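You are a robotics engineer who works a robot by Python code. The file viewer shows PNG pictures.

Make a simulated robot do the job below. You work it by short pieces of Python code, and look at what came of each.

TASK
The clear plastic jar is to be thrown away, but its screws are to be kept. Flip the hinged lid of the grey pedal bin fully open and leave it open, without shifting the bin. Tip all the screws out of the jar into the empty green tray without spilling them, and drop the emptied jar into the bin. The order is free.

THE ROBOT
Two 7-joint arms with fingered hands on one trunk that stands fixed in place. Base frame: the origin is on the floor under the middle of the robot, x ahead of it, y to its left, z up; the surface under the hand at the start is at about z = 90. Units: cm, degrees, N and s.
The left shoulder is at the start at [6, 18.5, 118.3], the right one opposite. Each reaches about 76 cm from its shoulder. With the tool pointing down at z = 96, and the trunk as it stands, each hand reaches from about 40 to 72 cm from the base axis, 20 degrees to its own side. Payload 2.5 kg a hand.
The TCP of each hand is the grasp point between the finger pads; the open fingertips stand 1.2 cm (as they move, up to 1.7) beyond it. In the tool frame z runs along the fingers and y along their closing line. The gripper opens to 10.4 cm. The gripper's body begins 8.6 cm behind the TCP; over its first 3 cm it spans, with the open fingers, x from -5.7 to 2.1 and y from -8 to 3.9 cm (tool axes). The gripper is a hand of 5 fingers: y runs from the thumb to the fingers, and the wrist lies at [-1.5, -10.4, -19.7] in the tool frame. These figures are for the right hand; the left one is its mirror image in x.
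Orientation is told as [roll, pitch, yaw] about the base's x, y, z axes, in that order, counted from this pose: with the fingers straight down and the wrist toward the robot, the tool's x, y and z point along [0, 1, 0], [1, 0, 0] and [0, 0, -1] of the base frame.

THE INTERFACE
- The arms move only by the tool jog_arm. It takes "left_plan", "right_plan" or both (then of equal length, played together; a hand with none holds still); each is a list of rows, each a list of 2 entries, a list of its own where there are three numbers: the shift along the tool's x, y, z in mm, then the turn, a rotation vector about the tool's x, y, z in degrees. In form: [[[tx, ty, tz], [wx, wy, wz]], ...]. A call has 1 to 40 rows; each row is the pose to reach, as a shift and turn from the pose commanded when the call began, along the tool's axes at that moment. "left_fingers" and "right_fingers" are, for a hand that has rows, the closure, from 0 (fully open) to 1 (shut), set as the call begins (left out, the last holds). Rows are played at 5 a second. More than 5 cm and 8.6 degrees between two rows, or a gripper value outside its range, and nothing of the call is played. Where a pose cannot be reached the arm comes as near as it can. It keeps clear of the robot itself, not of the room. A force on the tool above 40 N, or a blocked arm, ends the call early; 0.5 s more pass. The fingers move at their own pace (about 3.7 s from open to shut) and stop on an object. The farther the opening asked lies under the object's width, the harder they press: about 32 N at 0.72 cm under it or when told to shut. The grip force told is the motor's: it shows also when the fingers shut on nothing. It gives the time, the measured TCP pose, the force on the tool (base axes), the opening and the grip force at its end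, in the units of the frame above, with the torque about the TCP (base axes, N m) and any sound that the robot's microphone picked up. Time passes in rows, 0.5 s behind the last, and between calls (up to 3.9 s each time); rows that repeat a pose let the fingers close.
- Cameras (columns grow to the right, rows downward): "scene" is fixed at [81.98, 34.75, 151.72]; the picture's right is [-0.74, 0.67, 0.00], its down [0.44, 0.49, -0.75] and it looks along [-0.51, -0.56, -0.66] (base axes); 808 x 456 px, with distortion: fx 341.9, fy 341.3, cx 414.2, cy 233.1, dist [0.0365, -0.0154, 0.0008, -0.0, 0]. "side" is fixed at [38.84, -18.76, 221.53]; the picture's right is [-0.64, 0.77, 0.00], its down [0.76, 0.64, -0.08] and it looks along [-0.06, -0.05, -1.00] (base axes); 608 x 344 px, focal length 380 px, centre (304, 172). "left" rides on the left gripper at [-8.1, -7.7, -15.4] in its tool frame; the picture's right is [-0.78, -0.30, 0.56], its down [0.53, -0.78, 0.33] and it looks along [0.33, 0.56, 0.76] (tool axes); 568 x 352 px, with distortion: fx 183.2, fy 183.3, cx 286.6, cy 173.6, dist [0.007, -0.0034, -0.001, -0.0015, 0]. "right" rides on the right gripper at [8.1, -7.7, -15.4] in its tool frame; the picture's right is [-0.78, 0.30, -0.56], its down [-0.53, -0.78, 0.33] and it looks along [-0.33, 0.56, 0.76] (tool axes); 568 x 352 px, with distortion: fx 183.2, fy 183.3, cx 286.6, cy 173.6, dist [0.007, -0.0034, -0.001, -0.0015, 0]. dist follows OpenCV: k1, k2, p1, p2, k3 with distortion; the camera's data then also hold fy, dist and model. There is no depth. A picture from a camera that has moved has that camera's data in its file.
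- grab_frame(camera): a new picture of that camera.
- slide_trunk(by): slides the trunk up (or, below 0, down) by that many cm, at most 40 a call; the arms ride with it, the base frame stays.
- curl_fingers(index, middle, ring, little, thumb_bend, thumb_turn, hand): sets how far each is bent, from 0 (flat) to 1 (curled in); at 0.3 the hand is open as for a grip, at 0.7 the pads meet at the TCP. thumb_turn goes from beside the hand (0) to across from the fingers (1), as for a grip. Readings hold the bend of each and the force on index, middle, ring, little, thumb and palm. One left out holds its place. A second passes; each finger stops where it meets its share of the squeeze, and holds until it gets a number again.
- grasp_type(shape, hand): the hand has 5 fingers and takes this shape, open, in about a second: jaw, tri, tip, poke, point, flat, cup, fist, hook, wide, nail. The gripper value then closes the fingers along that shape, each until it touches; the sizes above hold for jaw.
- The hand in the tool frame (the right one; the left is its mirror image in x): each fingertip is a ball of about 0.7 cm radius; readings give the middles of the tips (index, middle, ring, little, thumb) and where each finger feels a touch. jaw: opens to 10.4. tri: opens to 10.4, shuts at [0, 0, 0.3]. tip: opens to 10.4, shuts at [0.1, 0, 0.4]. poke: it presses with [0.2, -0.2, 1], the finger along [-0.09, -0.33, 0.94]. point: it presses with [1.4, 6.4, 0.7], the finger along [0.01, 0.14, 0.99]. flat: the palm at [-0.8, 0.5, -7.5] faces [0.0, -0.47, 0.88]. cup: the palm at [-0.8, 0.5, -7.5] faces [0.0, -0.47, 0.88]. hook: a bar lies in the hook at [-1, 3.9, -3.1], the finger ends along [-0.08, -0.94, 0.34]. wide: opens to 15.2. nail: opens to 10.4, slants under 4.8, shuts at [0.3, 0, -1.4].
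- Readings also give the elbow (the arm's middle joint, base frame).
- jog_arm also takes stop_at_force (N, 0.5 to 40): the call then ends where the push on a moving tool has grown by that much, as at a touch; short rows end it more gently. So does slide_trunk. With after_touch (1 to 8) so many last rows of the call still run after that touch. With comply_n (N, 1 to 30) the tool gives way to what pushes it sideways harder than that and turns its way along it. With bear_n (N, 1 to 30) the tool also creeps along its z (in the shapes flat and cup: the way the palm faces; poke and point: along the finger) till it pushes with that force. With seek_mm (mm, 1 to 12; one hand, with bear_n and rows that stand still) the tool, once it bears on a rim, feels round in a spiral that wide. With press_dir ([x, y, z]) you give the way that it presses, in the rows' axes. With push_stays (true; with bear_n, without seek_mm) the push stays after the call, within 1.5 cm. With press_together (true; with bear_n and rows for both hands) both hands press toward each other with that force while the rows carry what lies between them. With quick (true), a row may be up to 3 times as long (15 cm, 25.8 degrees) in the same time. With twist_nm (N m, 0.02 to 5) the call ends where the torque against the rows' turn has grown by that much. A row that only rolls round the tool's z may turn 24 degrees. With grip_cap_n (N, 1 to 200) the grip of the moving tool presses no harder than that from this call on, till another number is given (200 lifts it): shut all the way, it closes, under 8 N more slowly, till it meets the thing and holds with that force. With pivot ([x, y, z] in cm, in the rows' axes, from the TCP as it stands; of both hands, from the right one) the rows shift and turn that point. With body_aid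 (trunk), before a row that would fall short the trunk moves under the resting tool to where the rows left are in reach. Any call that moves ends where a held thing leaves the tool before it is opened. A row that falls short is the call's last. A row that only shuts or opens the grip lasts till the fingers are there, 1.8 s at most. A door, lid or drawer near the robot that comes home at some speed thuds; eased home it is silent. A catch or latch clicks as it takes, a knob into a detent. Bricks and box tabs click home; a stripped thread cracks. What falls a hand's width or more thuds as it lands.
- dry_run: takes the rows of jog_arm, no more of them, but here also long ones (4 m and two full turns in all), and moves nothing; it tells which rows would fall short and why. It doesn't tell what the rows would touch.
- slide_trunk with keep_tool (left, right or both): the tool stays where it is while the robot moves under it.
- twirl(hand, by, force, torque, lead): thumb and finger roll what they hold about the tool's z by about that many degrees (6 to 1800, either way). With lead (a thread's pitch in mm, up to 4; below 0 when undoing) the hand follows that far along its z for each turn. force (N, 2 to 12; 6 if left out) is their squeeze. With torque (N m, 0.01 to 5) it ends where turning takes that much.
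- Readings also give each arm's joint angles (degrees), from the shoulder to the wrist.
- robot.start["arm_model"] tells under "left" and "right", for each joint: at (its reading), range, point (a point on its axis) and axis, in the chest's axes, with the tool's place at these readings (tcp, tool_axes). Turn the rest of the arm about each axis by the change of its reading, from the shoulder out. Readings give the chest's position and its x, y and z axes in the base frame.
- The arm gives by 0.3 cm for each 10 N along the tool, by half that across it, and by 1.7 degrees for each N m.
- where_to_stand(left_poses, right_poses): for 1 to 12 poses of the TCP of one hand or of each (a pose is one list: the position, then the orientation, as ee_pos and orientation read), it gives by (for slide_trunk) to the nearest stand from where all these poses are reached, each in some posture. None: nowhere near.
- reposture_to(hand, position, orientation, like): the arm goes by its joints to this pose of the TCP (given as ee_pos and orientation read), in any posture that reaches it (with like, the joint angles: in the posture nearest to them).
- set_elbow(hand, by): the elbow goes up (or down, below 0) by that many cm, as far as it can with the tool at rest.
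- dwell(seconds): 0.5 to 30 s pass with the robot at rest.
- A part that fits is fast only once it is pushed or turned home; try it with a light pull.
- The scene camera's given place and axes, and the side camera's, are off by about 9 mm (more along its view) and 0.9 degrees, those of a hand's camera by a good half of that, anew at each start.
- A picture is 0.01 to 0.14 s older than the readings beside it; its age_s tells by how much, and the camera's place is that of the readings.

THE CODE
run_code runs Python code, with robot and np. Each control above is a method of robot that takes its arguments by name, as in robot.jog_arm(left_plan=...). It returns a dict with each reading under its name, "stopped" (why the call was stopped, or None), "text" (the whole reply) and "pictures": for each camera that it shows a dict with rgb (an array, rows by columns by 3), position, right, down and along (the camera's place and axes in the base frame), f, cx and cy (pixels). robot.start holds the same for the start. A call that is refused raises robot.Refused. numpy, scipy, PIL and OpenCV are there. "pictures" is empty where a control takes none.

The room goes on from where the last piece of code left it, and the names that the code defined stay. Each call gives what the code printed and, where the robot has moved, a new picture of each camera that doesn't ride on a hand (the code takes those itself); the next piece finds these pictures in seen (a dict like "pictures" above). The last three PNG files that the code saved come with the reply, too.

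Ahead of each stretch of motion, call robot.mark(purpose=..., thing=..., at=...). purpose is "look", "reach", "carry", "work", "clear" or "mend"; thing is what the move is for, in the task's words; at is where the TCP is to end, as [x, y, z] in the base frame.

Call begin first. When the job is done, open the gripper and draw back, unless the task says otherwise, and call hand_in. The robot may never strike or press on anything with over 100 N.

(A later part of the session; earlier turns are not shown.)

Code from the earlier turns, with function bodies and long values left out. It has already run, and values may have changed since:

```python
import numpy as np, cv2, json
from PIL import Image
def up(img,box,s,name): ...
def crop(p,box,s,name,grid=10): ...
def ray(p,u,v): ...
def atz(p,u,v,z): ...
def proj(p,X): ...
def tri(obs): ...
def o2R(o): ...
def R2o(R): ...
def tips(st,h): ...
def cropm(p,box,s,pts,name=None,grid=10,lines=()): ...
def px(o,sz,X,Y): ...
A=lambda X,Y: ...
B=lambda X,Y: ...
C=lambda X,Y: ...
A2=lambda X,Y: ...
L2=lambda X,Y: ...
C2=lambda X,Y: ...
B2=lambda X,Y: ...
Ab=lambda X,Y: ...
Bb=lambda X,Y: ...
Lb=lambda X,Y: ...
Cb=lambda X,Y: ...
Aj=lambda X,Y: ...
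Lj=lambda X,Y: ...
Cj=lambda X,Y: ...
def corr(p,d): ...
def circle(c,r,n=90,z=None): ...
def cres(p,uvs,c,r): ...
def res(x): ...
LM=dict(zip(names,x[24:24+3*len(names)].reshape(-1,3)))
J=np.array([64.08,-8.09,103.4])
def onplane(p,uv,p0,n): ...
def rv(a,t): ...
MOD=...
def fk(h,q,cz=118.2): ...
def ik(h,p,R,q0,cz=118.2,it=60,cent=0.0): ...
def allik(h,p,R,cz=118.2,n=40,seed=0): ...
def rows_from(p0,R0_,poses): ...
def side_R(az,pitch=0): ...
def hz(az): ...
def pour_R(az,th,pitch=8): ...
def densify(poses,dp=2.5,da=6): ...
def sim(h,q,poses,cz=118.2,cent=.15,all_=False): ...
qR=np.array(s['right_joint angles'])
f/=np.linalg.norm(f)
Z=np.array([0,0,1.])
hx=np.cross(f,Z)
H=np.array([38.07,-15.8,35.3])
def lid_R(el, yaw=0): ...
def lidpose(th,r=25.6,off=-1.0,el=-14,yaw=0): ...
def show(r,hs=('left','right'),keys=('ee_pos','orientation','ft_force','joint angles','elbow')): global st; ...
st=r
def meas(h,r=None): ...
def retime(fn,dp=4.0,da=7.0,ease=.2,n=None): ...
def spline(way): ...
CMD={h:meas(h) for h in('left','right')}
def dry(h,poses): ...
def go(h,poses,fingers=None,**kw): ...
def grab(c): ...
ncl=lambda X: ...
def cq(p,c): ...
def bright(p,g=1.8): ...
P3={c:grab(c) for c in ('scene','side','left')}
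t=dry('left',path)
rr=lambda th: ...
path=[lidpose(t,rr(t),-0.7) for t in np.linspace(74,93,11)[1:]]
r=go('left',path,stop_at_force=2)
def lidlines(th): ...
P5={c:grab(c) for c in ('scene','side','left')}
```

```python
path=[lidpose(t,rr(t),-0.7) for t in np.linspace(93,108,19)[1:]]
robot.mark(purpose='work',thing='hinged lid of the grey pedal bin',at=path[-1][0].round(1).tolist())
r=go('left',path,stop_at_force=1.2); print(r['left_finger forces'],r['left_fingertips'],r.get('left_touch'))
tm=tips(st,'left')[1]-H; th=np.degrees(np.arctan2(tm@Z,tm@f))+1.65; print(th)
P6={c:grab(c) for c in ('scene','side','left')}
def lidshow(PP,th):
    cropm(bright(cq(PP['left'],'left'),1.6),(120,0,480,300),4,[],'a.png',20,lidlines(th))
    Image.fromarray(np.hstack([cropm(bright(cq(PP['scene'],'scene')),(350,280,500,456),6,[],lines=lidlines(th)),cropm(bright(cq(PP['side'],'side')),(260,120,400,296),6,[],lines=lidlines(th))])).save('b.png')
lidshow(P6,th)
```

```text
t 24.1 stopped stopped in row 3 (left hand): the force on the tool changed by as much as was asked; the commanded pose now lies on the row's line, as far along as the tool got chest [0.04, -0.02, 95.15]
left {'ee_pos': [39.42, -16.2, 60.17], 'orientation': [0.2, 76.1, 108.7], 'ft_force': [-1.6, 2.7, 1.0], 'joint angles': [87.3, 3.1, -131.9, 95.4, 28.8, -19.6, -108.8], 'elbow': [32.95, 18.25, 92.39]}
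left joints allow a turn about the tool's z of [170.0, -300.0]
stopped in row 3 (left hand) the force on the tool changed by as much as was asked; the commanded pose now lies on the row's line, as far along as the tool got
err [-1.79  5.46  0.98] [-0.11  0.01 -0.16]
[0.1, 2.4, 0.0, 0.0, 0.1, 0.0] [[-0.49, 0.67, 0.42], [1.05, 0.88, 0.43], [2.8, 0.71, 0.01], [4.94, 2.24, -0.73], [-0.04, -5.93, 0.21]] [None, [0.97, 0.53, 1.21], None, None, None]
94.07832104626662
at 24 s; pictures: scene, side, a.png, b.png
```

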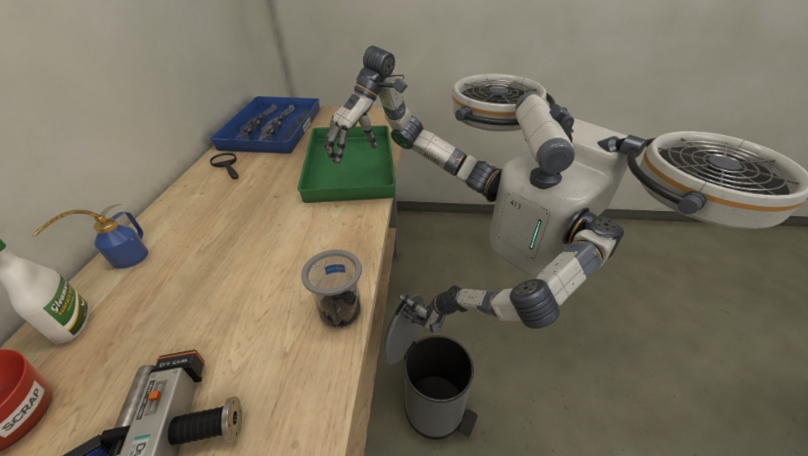

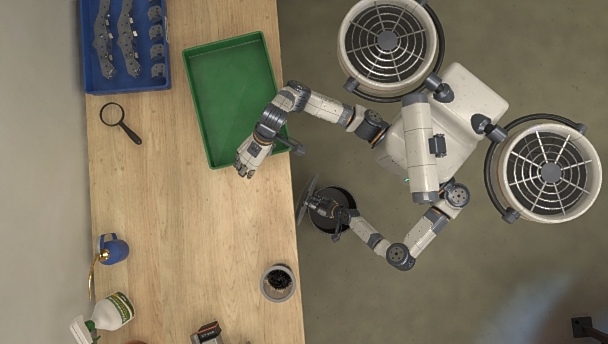

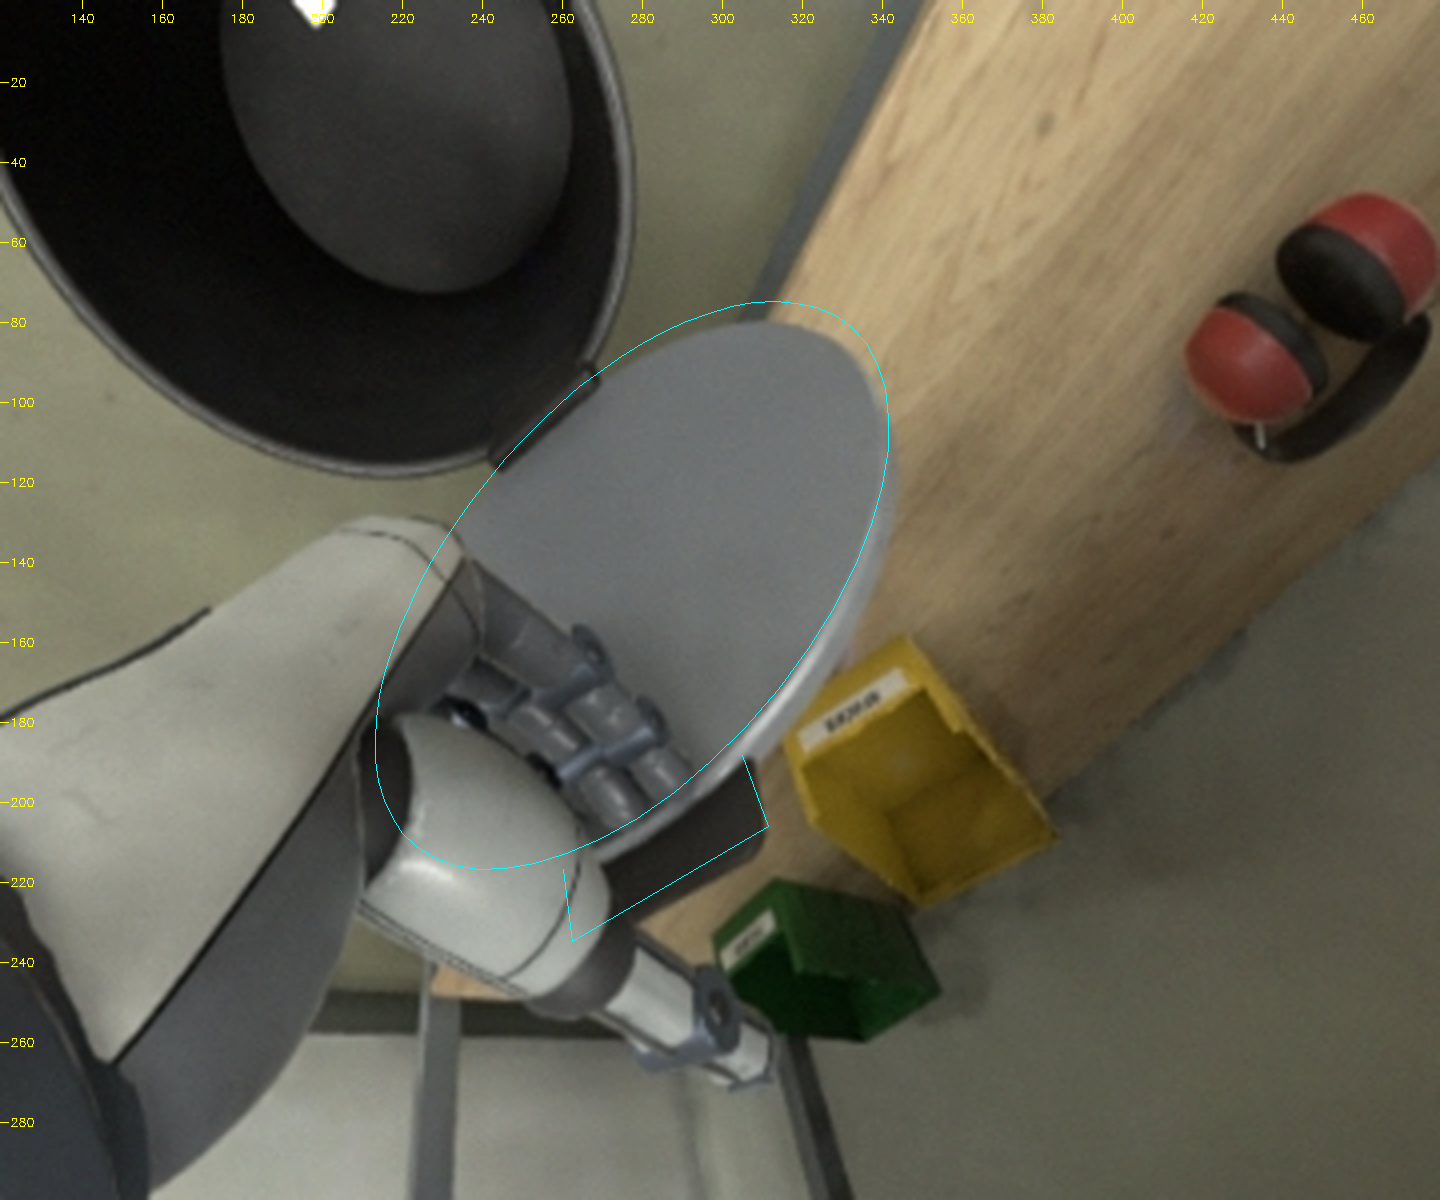

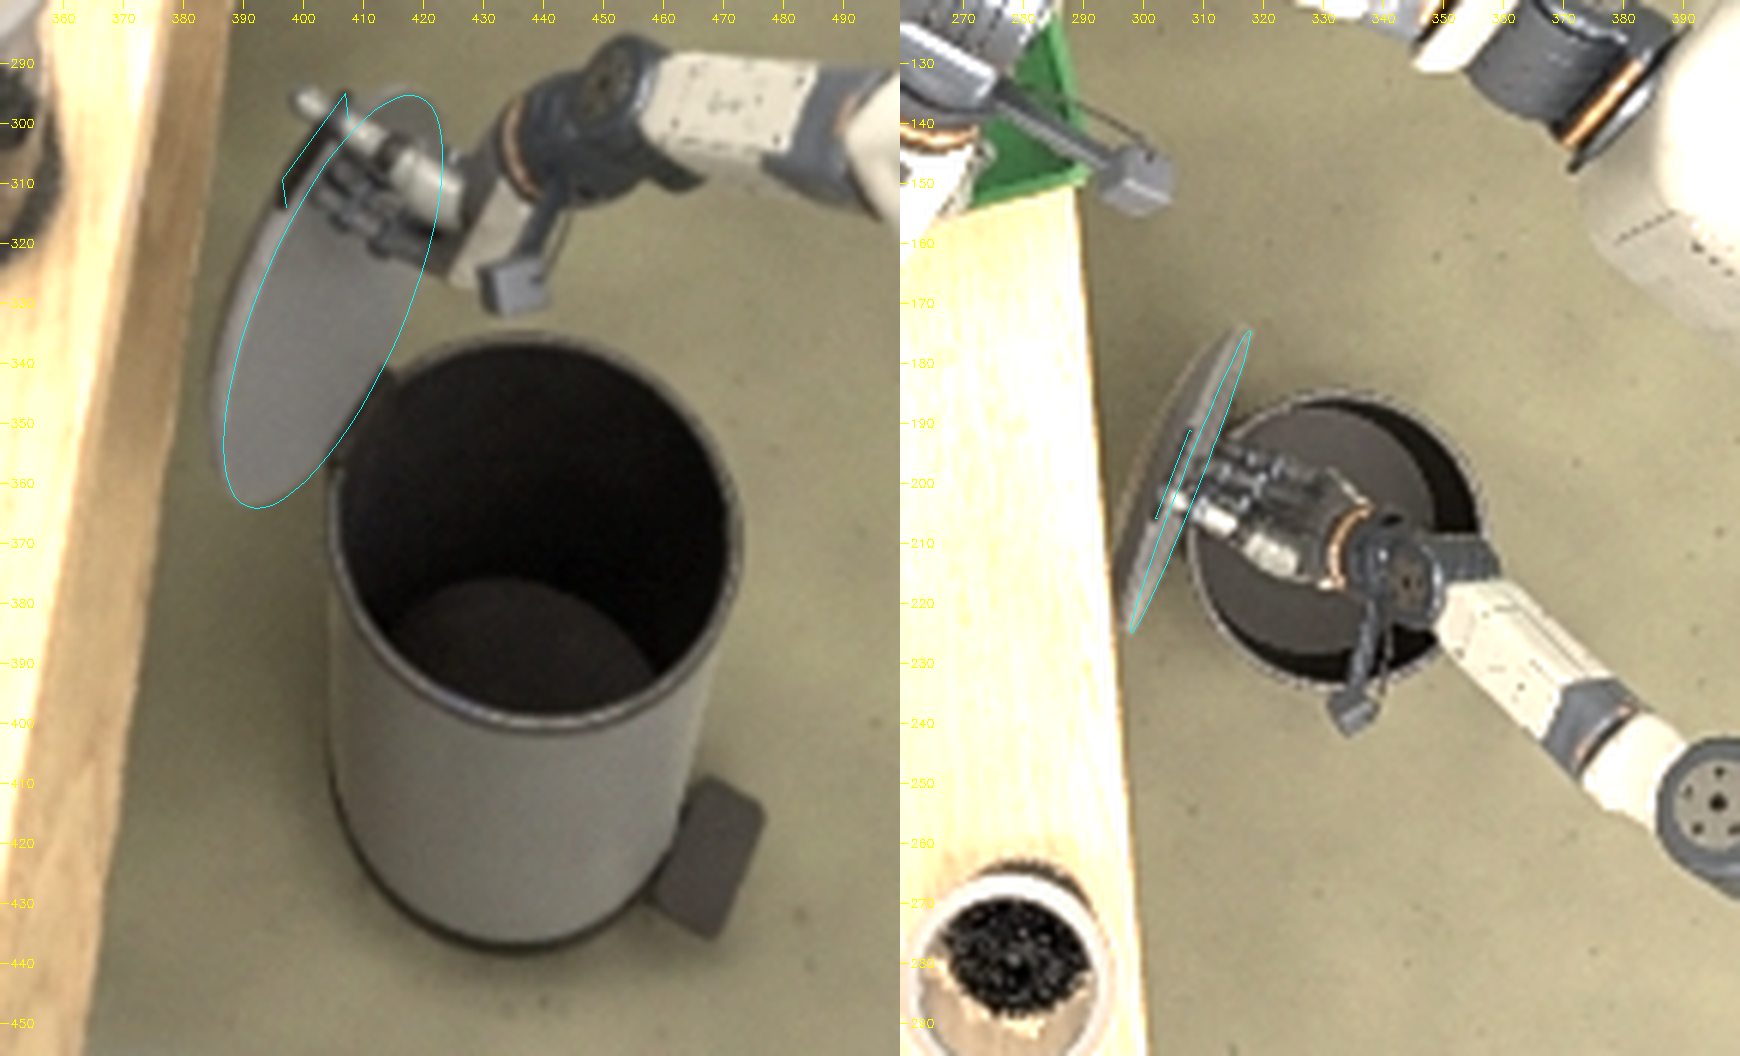

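```python
p0,Ra=CMD['left']
pe,Re=np.array([30,24,50.]),lid_R(-14,30)
path=retime(spline([(p0,Ra),(p0+f*10,lid_R(-14,4)),(pe,Re)]),dp=3.5,ease=.25)
t=dry('left',path); print(len(path),t)
if t.startswith('every row'):
    robot.mark(purpose='clear',thing='hinged lid of the grey pedal bin',at=pe.tolist())
    r=go('left',path,fingers=0)
for cent in (0,.05):
    print('cent',cent)
    q=sim('left',np.array([9.0, 34.2, -63.3, 48.6, -46.0, 29.2, -126.9]),[lidpose(0,25.9,-1.4),lidpose(12,25.75,-.7),lidpose(30,25.2,-.7),lidpose(50,25,-.7),lidpose(74,24.9,-.7),lidpose(93,24.2,-.7)],cz=95.3,cent=cent)
```

```text
17 every row is in reach
left fingertips at the last pose, as now bent (base frame): [[30.5, 24.1, 49.3], [29.4, 22.9, 49.2], [28.0, 21.9, 49.4], [25.8, 21.1, 48.0], [31.2, 22.8, 55.7]]
t 27.8 stopped None chest [0.04, -0.03, 95.17]
left {'ee_pos': [29.95, 24.0, 50.08], 'orientation': [-0.1, 76.4, 138.6], 'ft_force': [0.0, 0.0, -0.6], 'joint angles': [22.4, 76.8, -93.9, 104.9, -76.0, -12.7, -53.2], 'elbow': [9.23, 44.13, 87.55]}
left joints allow a turn about the tool's z of [150.0, 0.0]
err [-0.05 -0.    0.08] [-0.25 -0.32  0.03]
cent 0
[  13.   31.  -70.   51.  -50.   23. -117.] err 0.00 elb [12. 31. 72.] wr [24. 25. 50.]
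[ 25.  45. -91.  77. -57.   9. -93.] err 0.00 elb [15. 36. 77.] wr [24. 24. 56.]
[  62.   43. -135.   98.  -46.  -11.  -78.] err 0.00 elb [24. 36. 84.] wr [25. 21. 63.]
[  82.   30. -147.  111.  -26.  -21.  -80.] err 0.00 elb [29. 31. 90.] wr [27. 16. 70.]
[  94.   11. -145.  110.   -7.  -22.  -75.] err 0.00 elb [33. 23. 95.] wr [30.  7. 75.]
[  95.   -5. -143.   96.    4.  -17.  -72.] err 0.00 elb [33. 15. 96.] wr [32. -1. 75.]
cent 0.05
[  13.   31.  -70.   51.  -51.   23. -117.] err 0.00 elb [12. 31. 72.] wr [24. 25. 50.]
[ 25.  45. -90.  77. -60.   9. -91.] err 0.00 elb [15. 36. 77.] wr [24. 24. 56.]
[  63.   42. -135.   98.  -47.  -12.  -77.] err 0.00 elb [24. 36. 84.] wr [25. 21. 63.]
[  81.   32. -145.  111.  -22.  -20.  -84.] err 0.00 elb [29. 32. 90.] wr [27. 16. 70.]
[  91.   15. -141.  110.    1.  -22.  -87.] err 0.00 elb [32. 24. 94.] wr [30.  7. 75.]
[  92.   -1. -138.   96.   15.  -18.  -89.] err 0.00 elb [33. 17. 95.] wr [32. -1. 75.]
at 28 s; pictures: scene, side
```

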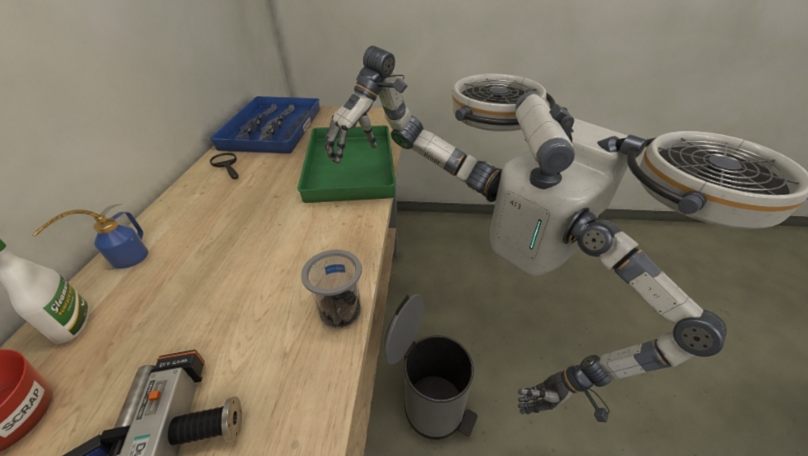

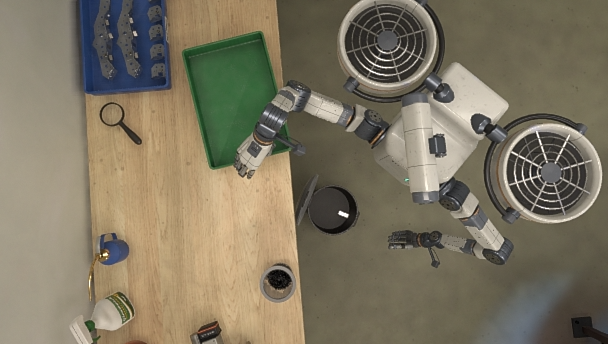

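```python
TC=(LM['t1']+LM['t2']+LM['t3']+LM['t4'])/4
G=np.array([64.08,-8.09,97.2])
def pourpose(az,th,lipz,back=2.0):
    d=hz(az-90); t=np.radians(th); a=np.cos(t)*Z+np.sin(t)*d
    lip=np.array([TC[0],TC[1],lipz])-d*back
    return lip-6.2*a-5.54*(np.cos(t)*d-np.sin(t)*Z),pour_R(az,th)
def jarplan(azg,azp,cz,yawd):
    return [(G-hz(azg)*8,side_R(azg,8)),(G,side_R(azg,8)),(G+[0,-2,9],side_R(azg,8)),(np.array([54,-38,106.5]),pour_R((azg+azp)/2,5)),
     pourpose(azp,45,105),pourpose(azp,90,94.7),pourpose(azp,115,94.7),pourpose(azp,140,96),
     (np.array([38,-46,110]),pour_R(azp,90)),(np.array([52,-18,108]),side_R(30,20)),(np.array([44,2,85]),o2R([0,-35,yawd-15])),(np.array([34,-3.5,cz-62]),o2R([0,0,yawd]))]
for cz,azg,azp in [(120,30,0),(120,30,20),(126,35,10)]:
    print(cz,azg,azp)
    pre=(G-hz(azg)*11+[0,0,9],side_R(azg,12))
    q,er=ik('right',*pre,[75,40,-110,100,-25,-65,-145],cz,cent=.3); print('pre',q,er)
    sim('right',q,jarplan(azg,azp,cz,-20),cz,cent=.06)
```

```text
120 30 0
pre [  87.88   48.67 -114.12  122.78   -8.59  -81.95 -167.66] 0.00016950712825122494
[  75.   37. -119.  102.  -22.  -80. -152.] err 0.00 elb [ 28. -33. 113.] wr [ 35. -13.  98.]
[  75.   24. -115.   81.  -15.  -71. -153.] err 0.00 elb [ 30. -28. 113.] wr [42. -9. 98.]
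[  89.   32. -115.   95.   -6.  -71. -160.] err 0.00 elb [ 30. -31. 119.] wr [ 42. -11. 107.]
[  93.   82. -119.  114.  -16.  -55. -159.] err 0.00 elb [ 12. -45. 119.] wr [ 32. -33. 109.]
[  68.  143. -105.  135.  -14.  -14. -130.] err 0.00 elb [-13. -36. 127.] wr [  8. -41. 113.]
[  63.  131. -105.  109.    1.   27. -106.] err 0.00 elb [ -9. -40. 127.] wr [  8. -51. 111.]
[  58.  123. -103.   89.    9.   56.  -89.] err 0.00 elb [ -5. -42. 127.] wr [  8. -58. 111.]
[  58.  110. -108.   61.   20.   85.  -71.] err 0.00 elb [ -1. -44. 123.] wr [  8. -65. 110.]
[ 39. 130. -68. 116.  -6.  19. -75.] err 0.00 elb [ -4. -40. 133.] wr [ 18. -47. 120.]
[ -47.  147.   19.  132.    7.  -73. -140.] err 0.00 elb [ 24. -33. 134.] wr [ 30. -18. 113.]
[ -66.  147.   20.  132.   -5.  -59. -172.] err 23.50 elb [ 28. -33. 128.] wr [ 27. -18. 106.]
[ -66.  147.    3.  125.  -20.  -28. -172.] err 29.95 elb [ 28. -33. 127.] wr [ 27. -25. 103.]
120 30 20
pre [  87.88   48.67 -114.12  122.78   -8.59  -81.95 -167.66] 0.00016950712825122494
[  75.   37. -119.  102.  -22.  -80. -152.] err 0.00 elb [ 28. -33. 113.] wr [ 35. -13.  98.]
[  75.   24. -115.   81.  -15.  -71. -153.] err 0.00 elb [ 30. -28. 113.] wr [42. -9. 98.]
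[  89.   32. -115.   95.   -6.  -71. -160.] err 0.00 elb [ 30. -31. 119.] wr [ 42. -11. 107.]
[  93.   87. -118.  110.  -24.  -38. -155.] err 0.00 elb [  9. -45. 119.] wr [ 32. -37. 109.]
[  79.  147. -107.  116.  -21.   25. -138.] err 0.00 elb [-15. -35. 124.] wr [  4. -49. 113.]
[  68.  125. -107.   89.   -9.   57. -110.] err 0.00 elb [ -7. -42. 125.] wr [  7. -58. 111.]
[  63.  111. -105.   62.   -2.   85.  -92.] err 0.00 elb [ -1. -44. 123.] wr [ 10. -65. 111.]
[  93.   92. -147.   26.   17.  115.  -73.] err 1.12 elb [  6. -45. 118.] wr [ 11. -70. 111.]
[ 88. 116. -88.  97. -45.  57. -61.] err 0.00 elb [ -4. -44. 120.] wr [ 20. -54. 120.]
[ 128.   43. -147.  132. -164.   75.   22.] err 1.69 elb [ 23. -36. 131.] wr [ 31. -17. 115.]
[  77.  -23. -137.   75. -134.  108.  -30.] err 1.06 elb [ 29.  -7. 113.] wr [27. 12. 95.]
[  44.   -4. -139.   55. -160.   60.  -36.] err 0.00 elb [ 24. -15. 100.] wr [24. -1. 78.]
126 35 10
pre [  80.1    49.91 -117.61  114.53  -21.33  -72.01 -160.42] 4.2048756549773994e-05
[  65.   36. -117.   90.  -33.  -71. -145.] err 0.00 elb [ 26. -33. 116.] wr [ 35. -15.  98.]
[  65.   22. -113.   69.  -28.  -61. -146.] err 0.00 elb [ 29. -27. 114.] wr [ 42. -11.  98.]
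[  78.   33. -112.   88.  -19.  -63. -156.] err 0.00 elb [ 29. -32. 120.] wr [ 42. -13. 107.]
[  76.   80. -113.  104.  -35.  -47. -142.] err 0.00 elb [ 12. -45. 124.] wr [ 32. -36. 109.]
[  67.  135. -119.  121. -100.  -17.  -55.] err 0.00 elb [-11. -39. 132.] wr [  6. -45. 113.]
[  17.  113.  -96.   94. -129.  -53.   27.] err 0.00 elb [  3. -44. 134.] wr [  7. -54. 111.]
[   3.  105.  -86.   70. -138.  -78.   62.] err 0.00 elb [  6. -45. 131.] wr [  9. -62. 111.]
[   3.   85.  -76.   27. -145. -108.  101.] err 0.00 elb [  7. -45. 122.] wr [ 10. -68. 110.]
[   3.  127.  -63.  106. -129.  -38.   45.] err 0.00 elb [  6. -41. 141.] wr [ 19. -51. 120.]
[   4.  -23.   22.  125. -164.   50. -138.] err 2.51 elb [ 10.  -9. 101.] wr [ 30. -21. 111.]
[ -12.  -23.   -3.   63. -164.  -37. -172.] err 17.07 elb [  3.  -8. 101.] wr [22. -1. 85.]
[ -15.  -23.   11.   59. -164.   -5. -172.] err 16.43 elb [  1.  -8. 101.] wr [17. -6. 81.]
at 28 s; pictures: none, as the robot has not moved
```

```python
import time
def pourpose2(az,be,sg,th,lipz,back=2.0,pitch=8):
    ax=hz(az+be)*sg; d=np.cross(ax,Z); t=np.radians(th); a=np.cos(t)*Z+np.sin(t)*d
    lip=np.array([TC[0],TC[1],lipz])-d*back
    return lip-6.2*a-5.54*(np.cos(t)*d-np.sin(t)*Z),rv(ax,t)@side_R(az,pitch)
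def simq(h,q,poses,cz,cent=.06,dp=3.5,da=7):
    p,R,_,_=fk(h,q,cz); Qs=[q];E=[0];K=[]
    for pp,RR,last in densify([(p,R)]+list(poses),dp,da):
        q,er=ik(h,pp,RR,q,cz,it=8,cent=cent); Qs.append(q);E.append(er)
        if last:K.append(len(Qs)-1)
        if er>1: return None
    return np.array(Qs),np.array(E),K
def plan2(azg,azp,be,sg,cz,yawd,mid,azr):
    return [(G-hz(azg)*8,side_R(azg,8)),(G,side_R(azg,8)),(G+[0,-2,9],side_R(azg,8)),(np.array([48,-35,106.5])+hz(-38)*mid,side_R((azg+azp)/2,8)),
     pourpose2(azp,be,sg,45,105),pourpose2(azp,be,sg,90,95),pourpose2(azp,be,sg,135,96),
     (np.array([42,-48,109]),pourpose2(azp,be,sg,80,0)[1]),(np.array([56,-18,104]),rv(hz(azr-37),np.radians(-30))@side_R(azr,15)),(np.array([44,2,82]),o2R([0,-25,yawd-10])),(np.array([34,-3.5,cz-62]),o2R([0,0,yawd]))]
g=np.random.default_rng(1); out=[]; t0=time.time(); rg=MOD['right']['rng']
while time.time()-t0<50:
    br=g.integers(2); sg=g.choice([-1,1]); azg=g.uniform(20,60); cz=g.uniform(116,132); azp=g.uniform(-35,35); be=g.uniform(-55,-30) if sg<0 else g.uniform(-25,10)
    yawd=g.uniform(-50,0); mid=g.uniform(4,14); azr=g.uniform(20,60)
    w=g.uniform(0,1)
    like=np.array([40,35,-60,105,-45,-50,-172])*(1-w)+w*np.array([80,40,-120,105,-20,-70,-150])
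    if br: like=np.array([20,30,-35,105,130,45,-10])*(1-w)+w*np.array([55,45,-90,105,140,60,10])
    pre=(G-hz(azg)*10+[0,0,7],side_R(azg,10))
    q,er=ik('right',*pre,like,cz)
    if er>.05: continue
    o=simq('right',q,plan2(azg,azp,be,sg,cz,yawd,mid,azr),cz)
    if o is None: continue
    Qs,E,K=o; marg=np.minimum(Qs-rg[:,0],rg[:,1]-Qs).min(0)
    out.append((np.linalg.norm(np.diff(Qs,axis=0),axis=1).sum(),marg.min(),np.abs(np.diff(Qs,axis=0)).max(),br,(azg,azp,be,sg,cz,yawd,mid,azr),q))
print(len(out))
out.sort(key=lambda o:o[0]-10*min(o[1],20)+3*o[2])
for o in out[:25]: print('%.0f marg %.0f step %.0f br %d'%o[:4],np.round(o[4]),o[5].round(0))
```

```text
152
590 marg 9 step 12 br 1 [ 46. -20. -33.  -1. 129. -15.   5.  38.] [ 49.  53. -85.  98. 136.  42.  20.]
590 marg 8 step 11 br 1 [ 48.  -8. -37.  -1. 130. -12.   5.  26.] [ 43.  53. -77.  95. 132.  37.  20.]
648 marg 13 step 13 br 1 [ 45.   8. -30.  -1. 129.  -1.   5.  39.] [ 32.  50. -62.  98. 137.  36.   7.]
588 marg 5 step 12 br 1 [ 51.  -9. -32.  -1. 124.  -3.  11.  27.] [ 43.  58. -68. 101. 144.  28.   8.]
637 marg 10 step 12 br 1 [ 52.   7. -31.  -1. 124.  -6.  10.  20.] [ 45.  58. -70. 101. 144.  27.  10.]
704 marg 15 step 12 br 1 [ 41.  23. -38.  -1. 129. -15.   5.  42.] [ 36.  50. -69. 101. 139.  46.   7.]
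672 marg 11 step 12 br 1 [ 21.  18. -46.  -1. 131.  -6.  12.  39.] [ 44.  34. -86.  98. 144.  83.   8.]
678 marg 11 step 16 br 1 [ 52.  16. -44.  -1. 131.  -3.   6.  30.] [ 38.  51. -70.  88. 118.  26.  30.]
651 marg 6 step 10 br 1 [ 34.  -9. -33.  -1. 126. -12.  14.  44.] [ 30.  44. -59. 109. 146.  58.  -8.]
708 marg 11 step 9 br 1 [ 24.  21. -37.  -1. 126. -15.  12.  23.] [ 45.  40. -79. 109. 149.  81.  -1.]
623 marg 1 step 9 br 1 [ 46.  -5. -33.  -1. 122. -19.   6.  27.] [ 37.  55. -58. 109. 156.  38.  -9.]
630 marg 3 step 13 br 1 [ 47. -14. -41.  -1. 131. -15.  12.  40.] [ 43.  51. -79.  92. 128.  38.  24.]
708 marg 12 step 18 br 1 [ 46. -18. -33.  -1. 131.  -8.   7.  51.] [ 25.  46. -54.  94. 131.  31.   7.]
632 marg 3 step 16 br 1 [ 51. -18. -41.  -1. 132.  -6.   5.  23.] [ 36.  50. -69.  88. 119.  28.  28.]
646 marg 3 step 10 br 1 [ 22.   6. -44.  -1. 130.  -6.   8.  21.] [ 34.  34. -72. 101. 140.  77.  -1.]
664 marg 6 step 15 br 1 [ 25. -11. -39.  -1. 130. -24.  14.  30.] [ 30.  36. -66. 102. 138.  70.  -2.]
704 marg 9 step 14 br 1 [ 51.  15. -36.  -1. 125.  -7.  13.  31.] [ 40.  56. -65. 100. 142.  28.   8.]
729 marg 10 step 11 br 1 [ 32.  27. -37.  -1. 126. -18.  11.  35.] [ 52.  48. -87. 109. 150.  69.   7.]
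708 marg 9 step 16 br 1 [ 45.   3. -31.  -1. 126. -16.   5.  46.] [ 22.  46. -44. 103. 149.  32. -15.]
623 marg 0 step 17 br 1 [ 41. -19. -31.  -1. 121. -43.   9.  29.] [ 53.  57. -78. 113. 156.  52.   0.]
620 marg 0 step 21 br 1 [ 52. -16. -31.  -1. 129. -33.   7.  26.] [ 52.  54. -87.  92. 125.  33.  33.]
672 marg 2 step 12 br 1 [ 29.  -8. -35.  -1. 125. -20.  13.  49.] [ 37.  43. -67. 111. 147.  70.  -7.]
681 marg 2 step 11 br 1 [ 51.  14. -38.  -1. 123.  -6.  10.  29.] [ 38.  57. -59. 104. 153.  28.  -4.]
715 marg 5 step 11 br 1 [ 38.  22. -46.  -1. 127. -15.  11.  41.] [ 38.  50. -69. 106. 145.  52.   2.]
682 marg 4 step 21 br 1 [ 46.   9. -43.  -1. 129. -30.   5.  51.] [ 52.  54. -88.  98. 136.  43.  22.]
at 28 s; pictures: none, as the robot has not moved
```

```python
for o in [o for o in out if o[3]==0][:8]: print('%.0f marg %.0f step %.0f br %d'%o[:4],np.round(o[4]),o[5].round(0))
G=np.array([64.08,-8.09,96.6])
for cz,azg,azp,be in [(127,40,0,-38),(127,40,10,-40)]:
    pre=(G-hz(azg)*12+[0,0,18],side_R(azg,10))
    q,er=ik('right',*pre,[45,55,-65,110,145,45,0],cz); print('pre',q,er)
    pl_=plan2(azg,azp,be,-1,cz,-10,6,35)
    sim('right',q,pl_,cz,cent=.06)
    for p,R in pl_[4:7]: print('tcp',p,'cam',p+R@[8.1,-7.7,-15.4])
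    for t in np.linspace(0,1,9):
        p,R,ps,_=fk('right',qR+(q-qR)*t,cz); print('   ',p.round(0),ps[3].round(0))
```

```text
1028 marg 0 step 54 br 0 [ 22.  26.  -3.   1. 120.  -5.  11.  20.] [  71.   40. -101.  116.  -15.  -93. -172.]
pre [ 75.75  63.21 -97.95 122.23 164.    58.05   5.27] 0.009261933808151022
[ 49.  41. -95.  85. 131.  55.  30.] err 0.00 elb [ 22. -34. 113.] wr [ 36. -18.  98.]
[ 50.  25. -88.  65. 133.  47.  28.] err 0.00 elb [ 25. -28. 111.] wr [ 42. -13.  98.]
[ 55.  36. -81.  86. 148.  47.   9.] err 0.00 elb [ 25. -33. 114.] wr [ 42. -15. 107.]
[ 37.  79. -73. 104. 140.  50.  31.] err 0.00 elb [ 11. -45. 122.] wr [ 31. -36. 108.]
[  15.  107. -106.   90.  125.   75.   53.] err 0.00 elb [  4. -45. 133.] wr [  3. -54. 108.]
[ 12. 101. -99.  95. 132.  83.  -3.] err 0.00 elb [  5. -45. 130.] wr [  6. -50. 104.]
[ 13. 104. -89. 112. 134.  89. -65.] err 0.00 elb [  5. -45. 131.] wr [ 11. -43. 106.]
[ 34.  94. -71. 124. 157.  81. -53.] err 0.00 elb [  6. -45. 127.] wr [ 25. -34. 113.]
[ 35.  50. -63. 110. 152.  62. -39.] err 0.00 elb [ 18. -38. 112.] wr [ 34. -18. 109.]
[ 21.  -1. -72.  72. 137.  82. -82.] err 0.00 elb [ 16. -16. 102.] wr [27.  7. 95.]
[  7.   6. -59.  58. 146.  49. -89.] err 0.00 elb [ 11. -20. 100.] wr [23. -3. 85.]
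tcp [ 21.73 -65.95 104.53] cam [ 12.51 -51.98 113.58]
tcp [ 23.02 -64.29 100.54] cam [ 16.78 -46.51 103.17]
tcp [ 26.55 -59.77 104.3 ] cam [ 19.62 -42.88  98.97]
    [ 39. -36. 140.] [ 16. -42. 137.]
    [ 36. -24. 136.] [ 17. -42. 135.]
    [ 30. -15. 138.] [ 18. -42. 134.]
    [ 25. -12. 144.] [ 19. -42. 132.]
    [ 28. -14. 151.] [ 20. -42. 130.]
    [ 38. -17. 153.] [ 20. -42. 129.]
    [ 49. -19. 146.] [ 20. -42. 127.]
    [ 56. -18. 131.] [ 20. -42. 125.]
    [ 55. -16. 115.] [ 19. -42. 123.]
pre [ 75.75  63.21 -97.95 122.23 164.    58.05   5.27] 0.009261933808151022
[ 49.  41. -95.  85. 131.  55.  30.] err 0.00 elb [ 22. -34. 113.] wr [ 36. -18.  98.]
[ 50.  25. -88.  65. 133.  47.  28.] err 0.00 elb [ 25. -28. 111.] wr [ 42. -13.  98.]
[ 55.  36. -81.  86. 148.  47.   9.] err 0.00 elb [ 25. -33. 114.] wr [ 42. -15. 107.]
[ 37.  81. -74. 102. 133.  43.  38.] err 0.00 elb [ 10. -45. 122.] wr [ 30. -38. 108.]
[  15.  104. -107.   78.  114.   73.   64.] err 0.00 elb [  4. -45. 131.] wr [  3. -58. 109.]
[  12.  101. -100.   88.  123.   78.    4.] err 0.00 elb [  5. -45. 130.] wr [  6. -53. 105.]
[ 12. 106. -91. 109. 127.  85. -59.] err 0.00 elb [  5. -45. 132.] wr [ 10. -45. 107.]
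[ 32. 101. -71. 124. 152.  69. -46.] err 0.00 elb [  5. -45. 130.] wr [ 23. -37. 114.]
[ 36.  50. -63. 110. 152.  62. -39.] err 0.00 elb [ 18. -38. 112.] wr [ 34. -18. 109.]
[ 21.  -1. -72.  72. 137.  82. -82.] err 0.00 elb [ 16. -16. 102.] wr [27.  7. 95.]
[  7.   6. -59.  58. 146.  49. -89.] err 0.00 elb [ 11. -20. 100.] wr [23. -3. 85.]
tcp [ 22.92 -66.75 104.53] cam [ 11.74 -54.59 113.97]
tcp [ 23.97 -64.93 100.54] cam [ 15.4  -48.24 103.72]
tcp [ 26.84 -59.97 104.3 ] cam [ 17.9  -43.91  99.36]
    [ 39. -36. 140.] [ 16. -42. 137.]
    [ 36. -24. 136.] [ 17. -42. 135.]
    [ 30. -15. 138.] [ 18. -42. 134.]
    [ 25. -12. 144.] [ 19. -42. 132.]
    [ 28. -14. 151.] [ 20. -42. 130.]
    [ 38. -17. 153.] [ 20. -42. 129.]
    [ 49. -19. 146.] [ 20. -42. 127.]
    [ 56. -18. 131.] [ 20. -42. 125.]
    [ 55. -16. 115.] [ 19. -42. 123.]
at 28 s; pictures: none, as the robot has not moved
```

```python
def dropR(az,pitch,roll):
    # tool z at azimuth az, pitched down; rolled about tool z
    R=side_R(az,pitch); return R@rv(np.array([0,0,1.]),np.radians(roll))
def plan3(azg,azp,be,cz,mid,pg):
    pp=lambda th,z:pourpose2(azp,be,1,th,z,pitch=pg)
    return [(G-hz(azg)*8,side_R(azg,pg)),(G,side_R(azg,pg)),(G+[-1,-3,9],side_R(azg,pg)),(np.array([48,-35,106.5])+hz(-38)*mid,side_R((azg+azp)/2,pg)),
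     pp(45,105),pp(90,95),pp(130,96)]
g=np.random.default_rng(2); out3=[]; t0=time.time(); n=0
while time.time()-t0<40:
    n+=1
    azg=g.uniform(45,80); cz=g.uniform(108,124); azp=g.uniform(-30,25); be=g.uniform(-30,5); mid=g.uniform(0,12); pg=g.uniform(4,14)
    like=np.array([g.uniform(10,40),g.uniform(0,30),g.uniform(-25,15),90,-130,35,-140])
    pre=(G-hz(azg)*10+[0,0,7],side_R(azg,pg+4))
    q,er=ik('right',*pre,like,cz)
    if er>.05: continue
    o=simq('right',q,plan3(azg,azp,be,cz,mid,pg),cz)
    if o is None: continue
    Qs,E,K=o; marg=np.minimum(Qs-rg[:,0],rg[:,1]-Qs).min(0)
    out3.append((np.linalg.norm(np.diff(Qs,axis=0),axis=1).sum(),marg.min(),np.abs(np.diff(Qs,axis=0)).max(),2,(azg,azp,be,cz,mid,pg),q))
print(n,len(out3))
out3.sort(key=lambda o:o[0]-10*min(o[1],20)+3*o[2])
for o in out3[:15]: print('%.0f marg %.0f step %.0f br %d'%o[:4],np.round(o[4]),o[5].round(0))
for o in out3[:2]: sim('right',o[5],plan3(*o[4]),o[4][3],cent=.06); print()
```

```text
1028 794
283 marg 18 step 8 br 2 [ 63.  19. -27. 111.   2.  14.] [  34.   23.    3.   99. -130.   62. -121.]
268 marg 15 step 6 br 2 [ 60.   2. -30. 119.   5.  14.] [  22.   14.    8.   99. -134.   54. -130.]
310 marg 21 step 9 br 2 [ 69.  19. -22. 115.   4.  12.] [  32.   30.   -3.   88. -111.   50. -133.]
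284 marg 17 step 7 br 2 [ 62.  21. -28. 109.   0.  10.] [  34.   17.    8.  101. -133.   64. -121.]
303 marg 20 step 11 br 2 [ 68.  18. -23. 115.  10.  12.] [  32.   22.    5.   90. -119.   58. -134.]
268 marg 15 step 6 br 2 [ 58.   8. -29. 117.   1.  12.] [  22.   12.    9.  103. -138.   56. -126.]
299 marg 19 step 9 br 2 [ 69.  18. -16. 109.   3.  13.] [  41.   23.    4.   90. -121.   65. -129.]
312 marg 25 step 9 br 2 [ 63.  25. -19. 113.   9.  10.] [  30.   17.    8.   98. -128.   59. -127.]
304 marg 20 step 11 br 2 [ 77.  19. -23. 111.   5.  13.] [  46.   31.   -5.   77. -103.   60. -141.]
280 marg 16 step 8 br 2 [ 54.   7. -24. 120.   7.   9.] [  16.   11.    7.  104. -140.   46. -124.]
297 marg 18 step 8 br 2 [ 55.  14. -22. 119.   5.   5.] [  15.   21.   -1.  103. -138.   36. -113.]
276 marg 16 step 7 br 2 [ 60.   3. -26. 120.   6.  13.] [  21.   14.    8.   98. -132.   52. -133.]
281 marg 16 step 8 br 2 [ 58.   8. -29. 118.  11.  12.] [  20.   20.    2.  102. -136.   48. -119.]
311 marg 22 step 11 br 2 [ 65.  22. -26. 112.  11.  10.] [  32.   25.    2.   97. -124.   56. -123.]
303 marg 19 step 9 br 2 [ 66.  17. -24. 118.   2.  12.] [  27.   24.    1.   90. -117.   49. -135.]
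[  25.   20.    0.   93. -125.   46. -129.] err 0.00 elb [ 19. -28.  89.] wr [ 42. -28. 100.]
[  33.   14.  -10.   86. -137.   40. -120.] err 0.00 elb [ 22. -24.  90.] wr [ 46. -21. 100.]
[  42.   21.  -10.   93. -135.   52. -110.] err 0.00 elb [ 24. -28.  93.] wr [ 45. -24. 109.]
[  -1.   47.   34.  117. -120.   53. -103.] err 0.00 elb [  8. -39.  93.] wr [ 28. -41. 110.]
[-24.  24.  83. 124. -96.  73. -81.] err 0.00 elb [ -4. -31.  89.] wr [  7. -46. 107.]
[-23.  20.  80. 112. -83.  75. -57.] err 0.00 elb [ -3. -30.  88.] wr [  7. -50. 101.]
[-23.  29.  83. 101. -69.  75. -23.] err 0.00 elb [ -3. -33.  90.] wr [  6. -54. 103.]

[  17.   14.    2.   87. -122.   36. -142.] err 0.00 elb [ 16. -25.  95.] wr [ 41. -27. 100.]
[  26.    9.   -8.   77. -133.   28. -133.] err 0.00 elb [ 20. -22.  96.] wr [ 45. -20. 100.]
[  30.   15.   -6.   91. -140.   43. -118.] err 0.00 elb [ 21. -25.  98.] wr [ 44. -23. 109.]
[   1.   33.   27.  110. -139.   44. -104.] err 0.00 elb [  8. -34.  97.] wr [ 30. -39. 110.]
[ -20.    6.   65.  129. -125.   51.  -78.] err 0.00 elb [ -2. -23.  94.] wr [ 12. -41. 106.]
[ -17.    1.   67.  115. -101.   51.  -64.] err 0.00 elb [ -1. -21.  93.] wr [ 11. -43. 100.]
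[-16.   7.  74. 111. -87.  55. -31.] err 0.00 elb [ -1. -24.  94.] wr [  9. -47. 102.]
at 28 s; pictures: none, as the robot has not moved
```

```python
cz=118.2; azg=62; azp=18; be=-10; pg=8
pre=(G-hz(azg)*10+[0,0,9],side_R(azg,12))
qpre,er=ik('right',*pre,[22,22,3,100,-130,48,-128],cz); print(qpre,er)
for t in np.linspace(0,1,9):
    p,R,ps,_=fk('right',qR+(qpre-qR)*t,cz); print('   ',p.round(0),ps[3].round(0),ps[5].round(0))
qend=sim('right',qpre,plan3(azg,azp,be,cz,6,pg),cz,cent=.06)
g=np.random.default_rng(3); out4=[]; t0=time.time(); n=0
def plan4(az,pitch,roll,azm,pm,azn):
    return [(np.array([42,-42,110]),pourpose2(azp+10,be,1,70,0)[1]),(np.array([52,-8,104]),dropR(azm,pm,10)),(np.array([46,4,82]),dropR(azn,(pm+pitch)/2+5,roll/2)),(np.array([34,-3.5,cz-62]),dropR(az,pitch,roll))]
while time.time()-t0<40:
    n+=1
    a=(g.uniform(20,130),g.uniform(45,90),g.uniform(-40,40),g.uniform(45,80),g.uniform(10,35),g.uniform(50,90))
    o=simq('right',qend,plan4(*a),cz)
    if o is None: continue
    Qs,E,K=o; marg=np.minimum(Qs-rg[:,0],rg[:,1]-Qs).min(0)
    out4.append((np.linalg.norm(np.diff(Qs,axis=0),axis=1).sum(),marg.min(),np.abs(np.diff(Qs,axis=0)).max(),2,a,Qs[-1]))
print(n,len(out4))
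out4.sort(key=lambda o:o[0]-10*min(o[1],20)+3*o[2]-3*o[4][1])
for o in out4[:15]: print('%.0f marg %.0f step %.0f br %d'%o[:4],np.round(o[4]),o[5].round(0),fk('right',o[5],cz)[2][3])
for o in out4[:2]: sim('right',qend,plan4(*o[4]),cz,cent=.06); print()
```

```text
[  23.8    20.82    4.     97.49 -124.75   48.42 -126.58] 4.709906237845989e-08
    [ 39. -36. 131.] [ 16. -42. 128.] [ 28. -38. 151.]
    [ 45. -32. 129.] [ 20. -40. 126.] [ 33. -34. 148.]
    [ 50. -26. 126.] [ 23. -39. 124.] [ 37. -31. 144.]
    [ 53. -21. 123.] [ 25. -37. 120.] [ 40. -29. 139.]
    [ 56. -16. 120.] [ 27. -36. 115.] [ 43. -28. 134.]
    [ 58. -13. 117.] [ 27. -34. 110.] [ 44. -27. 128.]
    [ 59. -12. 114.] [ 25. -32. 105.] [ 44. -27. 122.]
    [ 60. -13. 110.] [ 22. -30. 100.] [ 43. -28. 115.]
    [ 59. -17. 106.] [ 18. -28.  96.] [ 41. -29. 108.]
[  18.   20.   -3.   83. -105.   30. -149.] err 0.00 elb [ 16. -27.  95.] wr [ 42. -28.  98.]
[  27.   14.  -14.   75. -116.   21. -140.] err 0.00 elb [ 20. -24.  96.] wr [ 46. -21.  98.]
[  30.   19.  -10.   89. -130.   35. -118.] err 0.00 elb [ 21. -27.  97.] wr [ 45. -24. 107.]
[  -5.   47.   23.  101. -110.   28. -116.] err 0.00 elb [  6. -39. 100.] wr [ 31. -43. 108.]
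[-42.  18.  80. 122. -89.  63. -89.] err 0.00 elb [-10. -29.  99.] wr [  5. -47. 110.]
[-38.  29.  76. 100. -76.  81. -64.] err 0.00 elb [ -8. -33. 100.] wr [  6. -54. 107.]
[-36.  48.  75.  71. -57.  96. -39.] err 0.00 elb [ -4. -40. 104.] wr [  7. -63. 109.]
1200 332
335 marg 6 step 9 br 2 [100.  82. -37.  77.  12.  82.] [  28.   22.  -92.   53. -150.   -3. -155.] [ 18.09 -26.69  95.43]
354 marg 7 step 11 br 2 [127.  86. -18.  77.  21.  89.] [  37.   20. -108.   53. -145.   -2. -153.] [ 21.32 -25.73  97.11]
363 marg 19 step 20 br 2 [ 77.  53. -28.  77.  20.  88.] [  15.   11.  -78.   24. -144.  -40. -138.] [ 13.49 -21.83  92.41]
323 marg 5 step 10 br 2 [115.  72.   4.  79.  17.  88.] [  17.   21.  -71.   56. -157.    8. -139.] [ 14.37 -26.38  93.72]
360 marg 15 step 15 br 2 [ 63.  56. -34.  79.  16.  89.] [   4.   10.  -51.   37. -148.  -30. -156.] [  9.   -21.71  91.49]
340 marg 13 step 14 br 2 [ 70.  53. -22.  75.  13.  87.] [   5.   12.  -53.   37. -148.  -28. -147.] [  9.42 -22.26  91.62]
349 marg 3 step 14 br 2 [103.  90. -39.  77.  32.  89.] [  29.   21.  -91.   58. -161.    8. -151.] [ 18.43 -26.43  95.53]
392 marg 12 step 13 br 2 [107.  72. -36.  65.  21.  87.] [  37.   15. -118.   36. -144.  -28. -138.] [ 21.07 -23.88  96.38]
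345 marg 5 step 12 br 2 [ 84.  69. -33.  79.  27.  88.] [  13.   20.  -67.   49. -156.  -11. -151.] [ 12.54 -25.86  93.01]
349 marg 10 step 14 br 2 [ 64.  55. -30.  78.  16.  86.] [   3.   10.  -48.   38. -151.  -28. -153.] [  8.63 -21.63  91.44]
399 marg 5 step 13 br 2 [124.  83. -28.  59.  19.  90.] [  44.   15. -125.   46. -141.  -15. -145.] [ 23.47 -23.91  98.26]
347 marg 0 step 11 br 2 [ 89.  77. -20.  71.  19.  90.] [   0.   11.  -38.   60. -164.   10. -168.] [  7.58 -22.5   91.48]
326 marg 6 step 13 br 2 [114.  53.  37.  67.  25.  89.] [  21.   21.  -75.   54. -144.   15. -109.] [ 15.79 -26.35  94.24]
340 marg 0 step 10 br 2 [ 93.  73. -33.  74.  12.  78.] [  21.   22.  -81.   50. -151.   -9. -152.] [ 15.55 -26.62  94.23]
414 marg 8 step 15 br 2 [123.  75. -26.  73.  29.  88.] [  42.   11. -133.   33. -141.  -30. -131.] [ 22.88 -22.07  97.35]
[-27.  52.  58. 112. -90.  65. -50.] err 0.00 elb [ -0. -41. 104.] wr [ 21. -47. 117.]
[  23.   43.  -23.  111. -118.   37.  -99.] err 0.00 elb [ 16. -36. 100.] wr [ 37. -24. 108.]
[  20.   26.  -49.   98. -157.   33. -126.] err 0.00 elb [ 16. -29.  95.] wr [ 35. -11.  95.]
[  28.   22.  -92.   53. -150.   -3. -155.] err 0.00 elb [ 18. -27.  95.] wr [ 28. -15.  75.]

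[-27.  52.  58. 112. -90.  65. -50.] err 0.00 elb [ -0. -41. 104.] wr [ 21. -47. 117.]
[  31.   46.  -28.  113. -124.   45.  -93.] err 0.00 elb [ 17. -37. 103.] wr [ 38. -23. 111.]
[  31.   28.  -58.   98. -157.   44. -116.] err 0.00 elb [ 20. -29.  98.] wr [36. -9. 97.]
[  37.   20. -108.   53. -146.   -2. -152.] err 0.00 elb [ 21. -26.  97.] wr [ 30. -14.  76.]
at 28 s; pictures: none, as the robot has not moved
```

```python
pre=(G-hz(azg)*12+[0,0,17],side_R(azg,12))
qpre,er=ik('right',*pre,[28,26,6,105,-130,55,-118],cz); print(qpre,er)
robot.mark(purpose='reach',thing='clear plastic jar',at=G.round(1).tolist())
r=robot.slide_trunk(by=23); show(r)
r=robot.reposture_to(hand='right',position=pre[0].round(2).tolist(),orientation=R2o(pre[1]).round(2).tolist(),like=qpre.round(1).tolist()); show(r,('right',))
CMD['right']=pre; CMD['left']=meas('left'); print(pre[0],R2o(pre[1]))
P7={c:grab(c) for c in ('scene','right')}; st7=st
ls=[circle(J,5.54),circle(J,4.0,z=90.15)]
cropm(cq(P7['right'],'right'),(0,0,568,352),3,tips(st,'right'),'a.png',20,ls)
```

```text
[  32.3    26.31    5.32  102.3  -125.39   59.07 -116.09] 2.3374623929463786e-08
t 32.2 stopped None chest [0.11, 0.01, 118.0]
left {'ee_pos': [29.95, 24.1, 73.0], 'orientation': [0.0, 76.3, 138.7], 'ft_force': [-0.2, 0.3, -0.1], 'joint angles': [22.7, 76.9, -94.2, 105.1, -75.4, -12.6, -53.7], 'elbow': [8.81, 44.24, 110.5]}
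right {'ee_pos': [38.6, -36.51, 130.83], 'orientation': [0.0, 0.0, 0.1], 'ft_force': [-0.5, -0.4, -0.2], 'joint angles': [130.7, 62.8, -67.9, 77.2, -94.2, 115.2, -166.3], 'elbow': [16.15, -41.69, 127.83]}
t 35.4 stopped None chest [0.06, -0.0, 118.24]
right {'ee_pos': [58.41, -18.79, 113.64], 'orientation': [77.8, 0.2, -28.0], 'ft_force': [-0.7, 0.0, 0.5], 'joint angles': [64.5, 68.4, -62.4, 102.5, -123.1, 16.9, -72.0], 'elbow': [16.92, -43.03, 114.14]}
[ 58.45 -18.69 113.6 ] [ 78.   0. -28.]
at 37 s; pictures: scene, side, a.png
```

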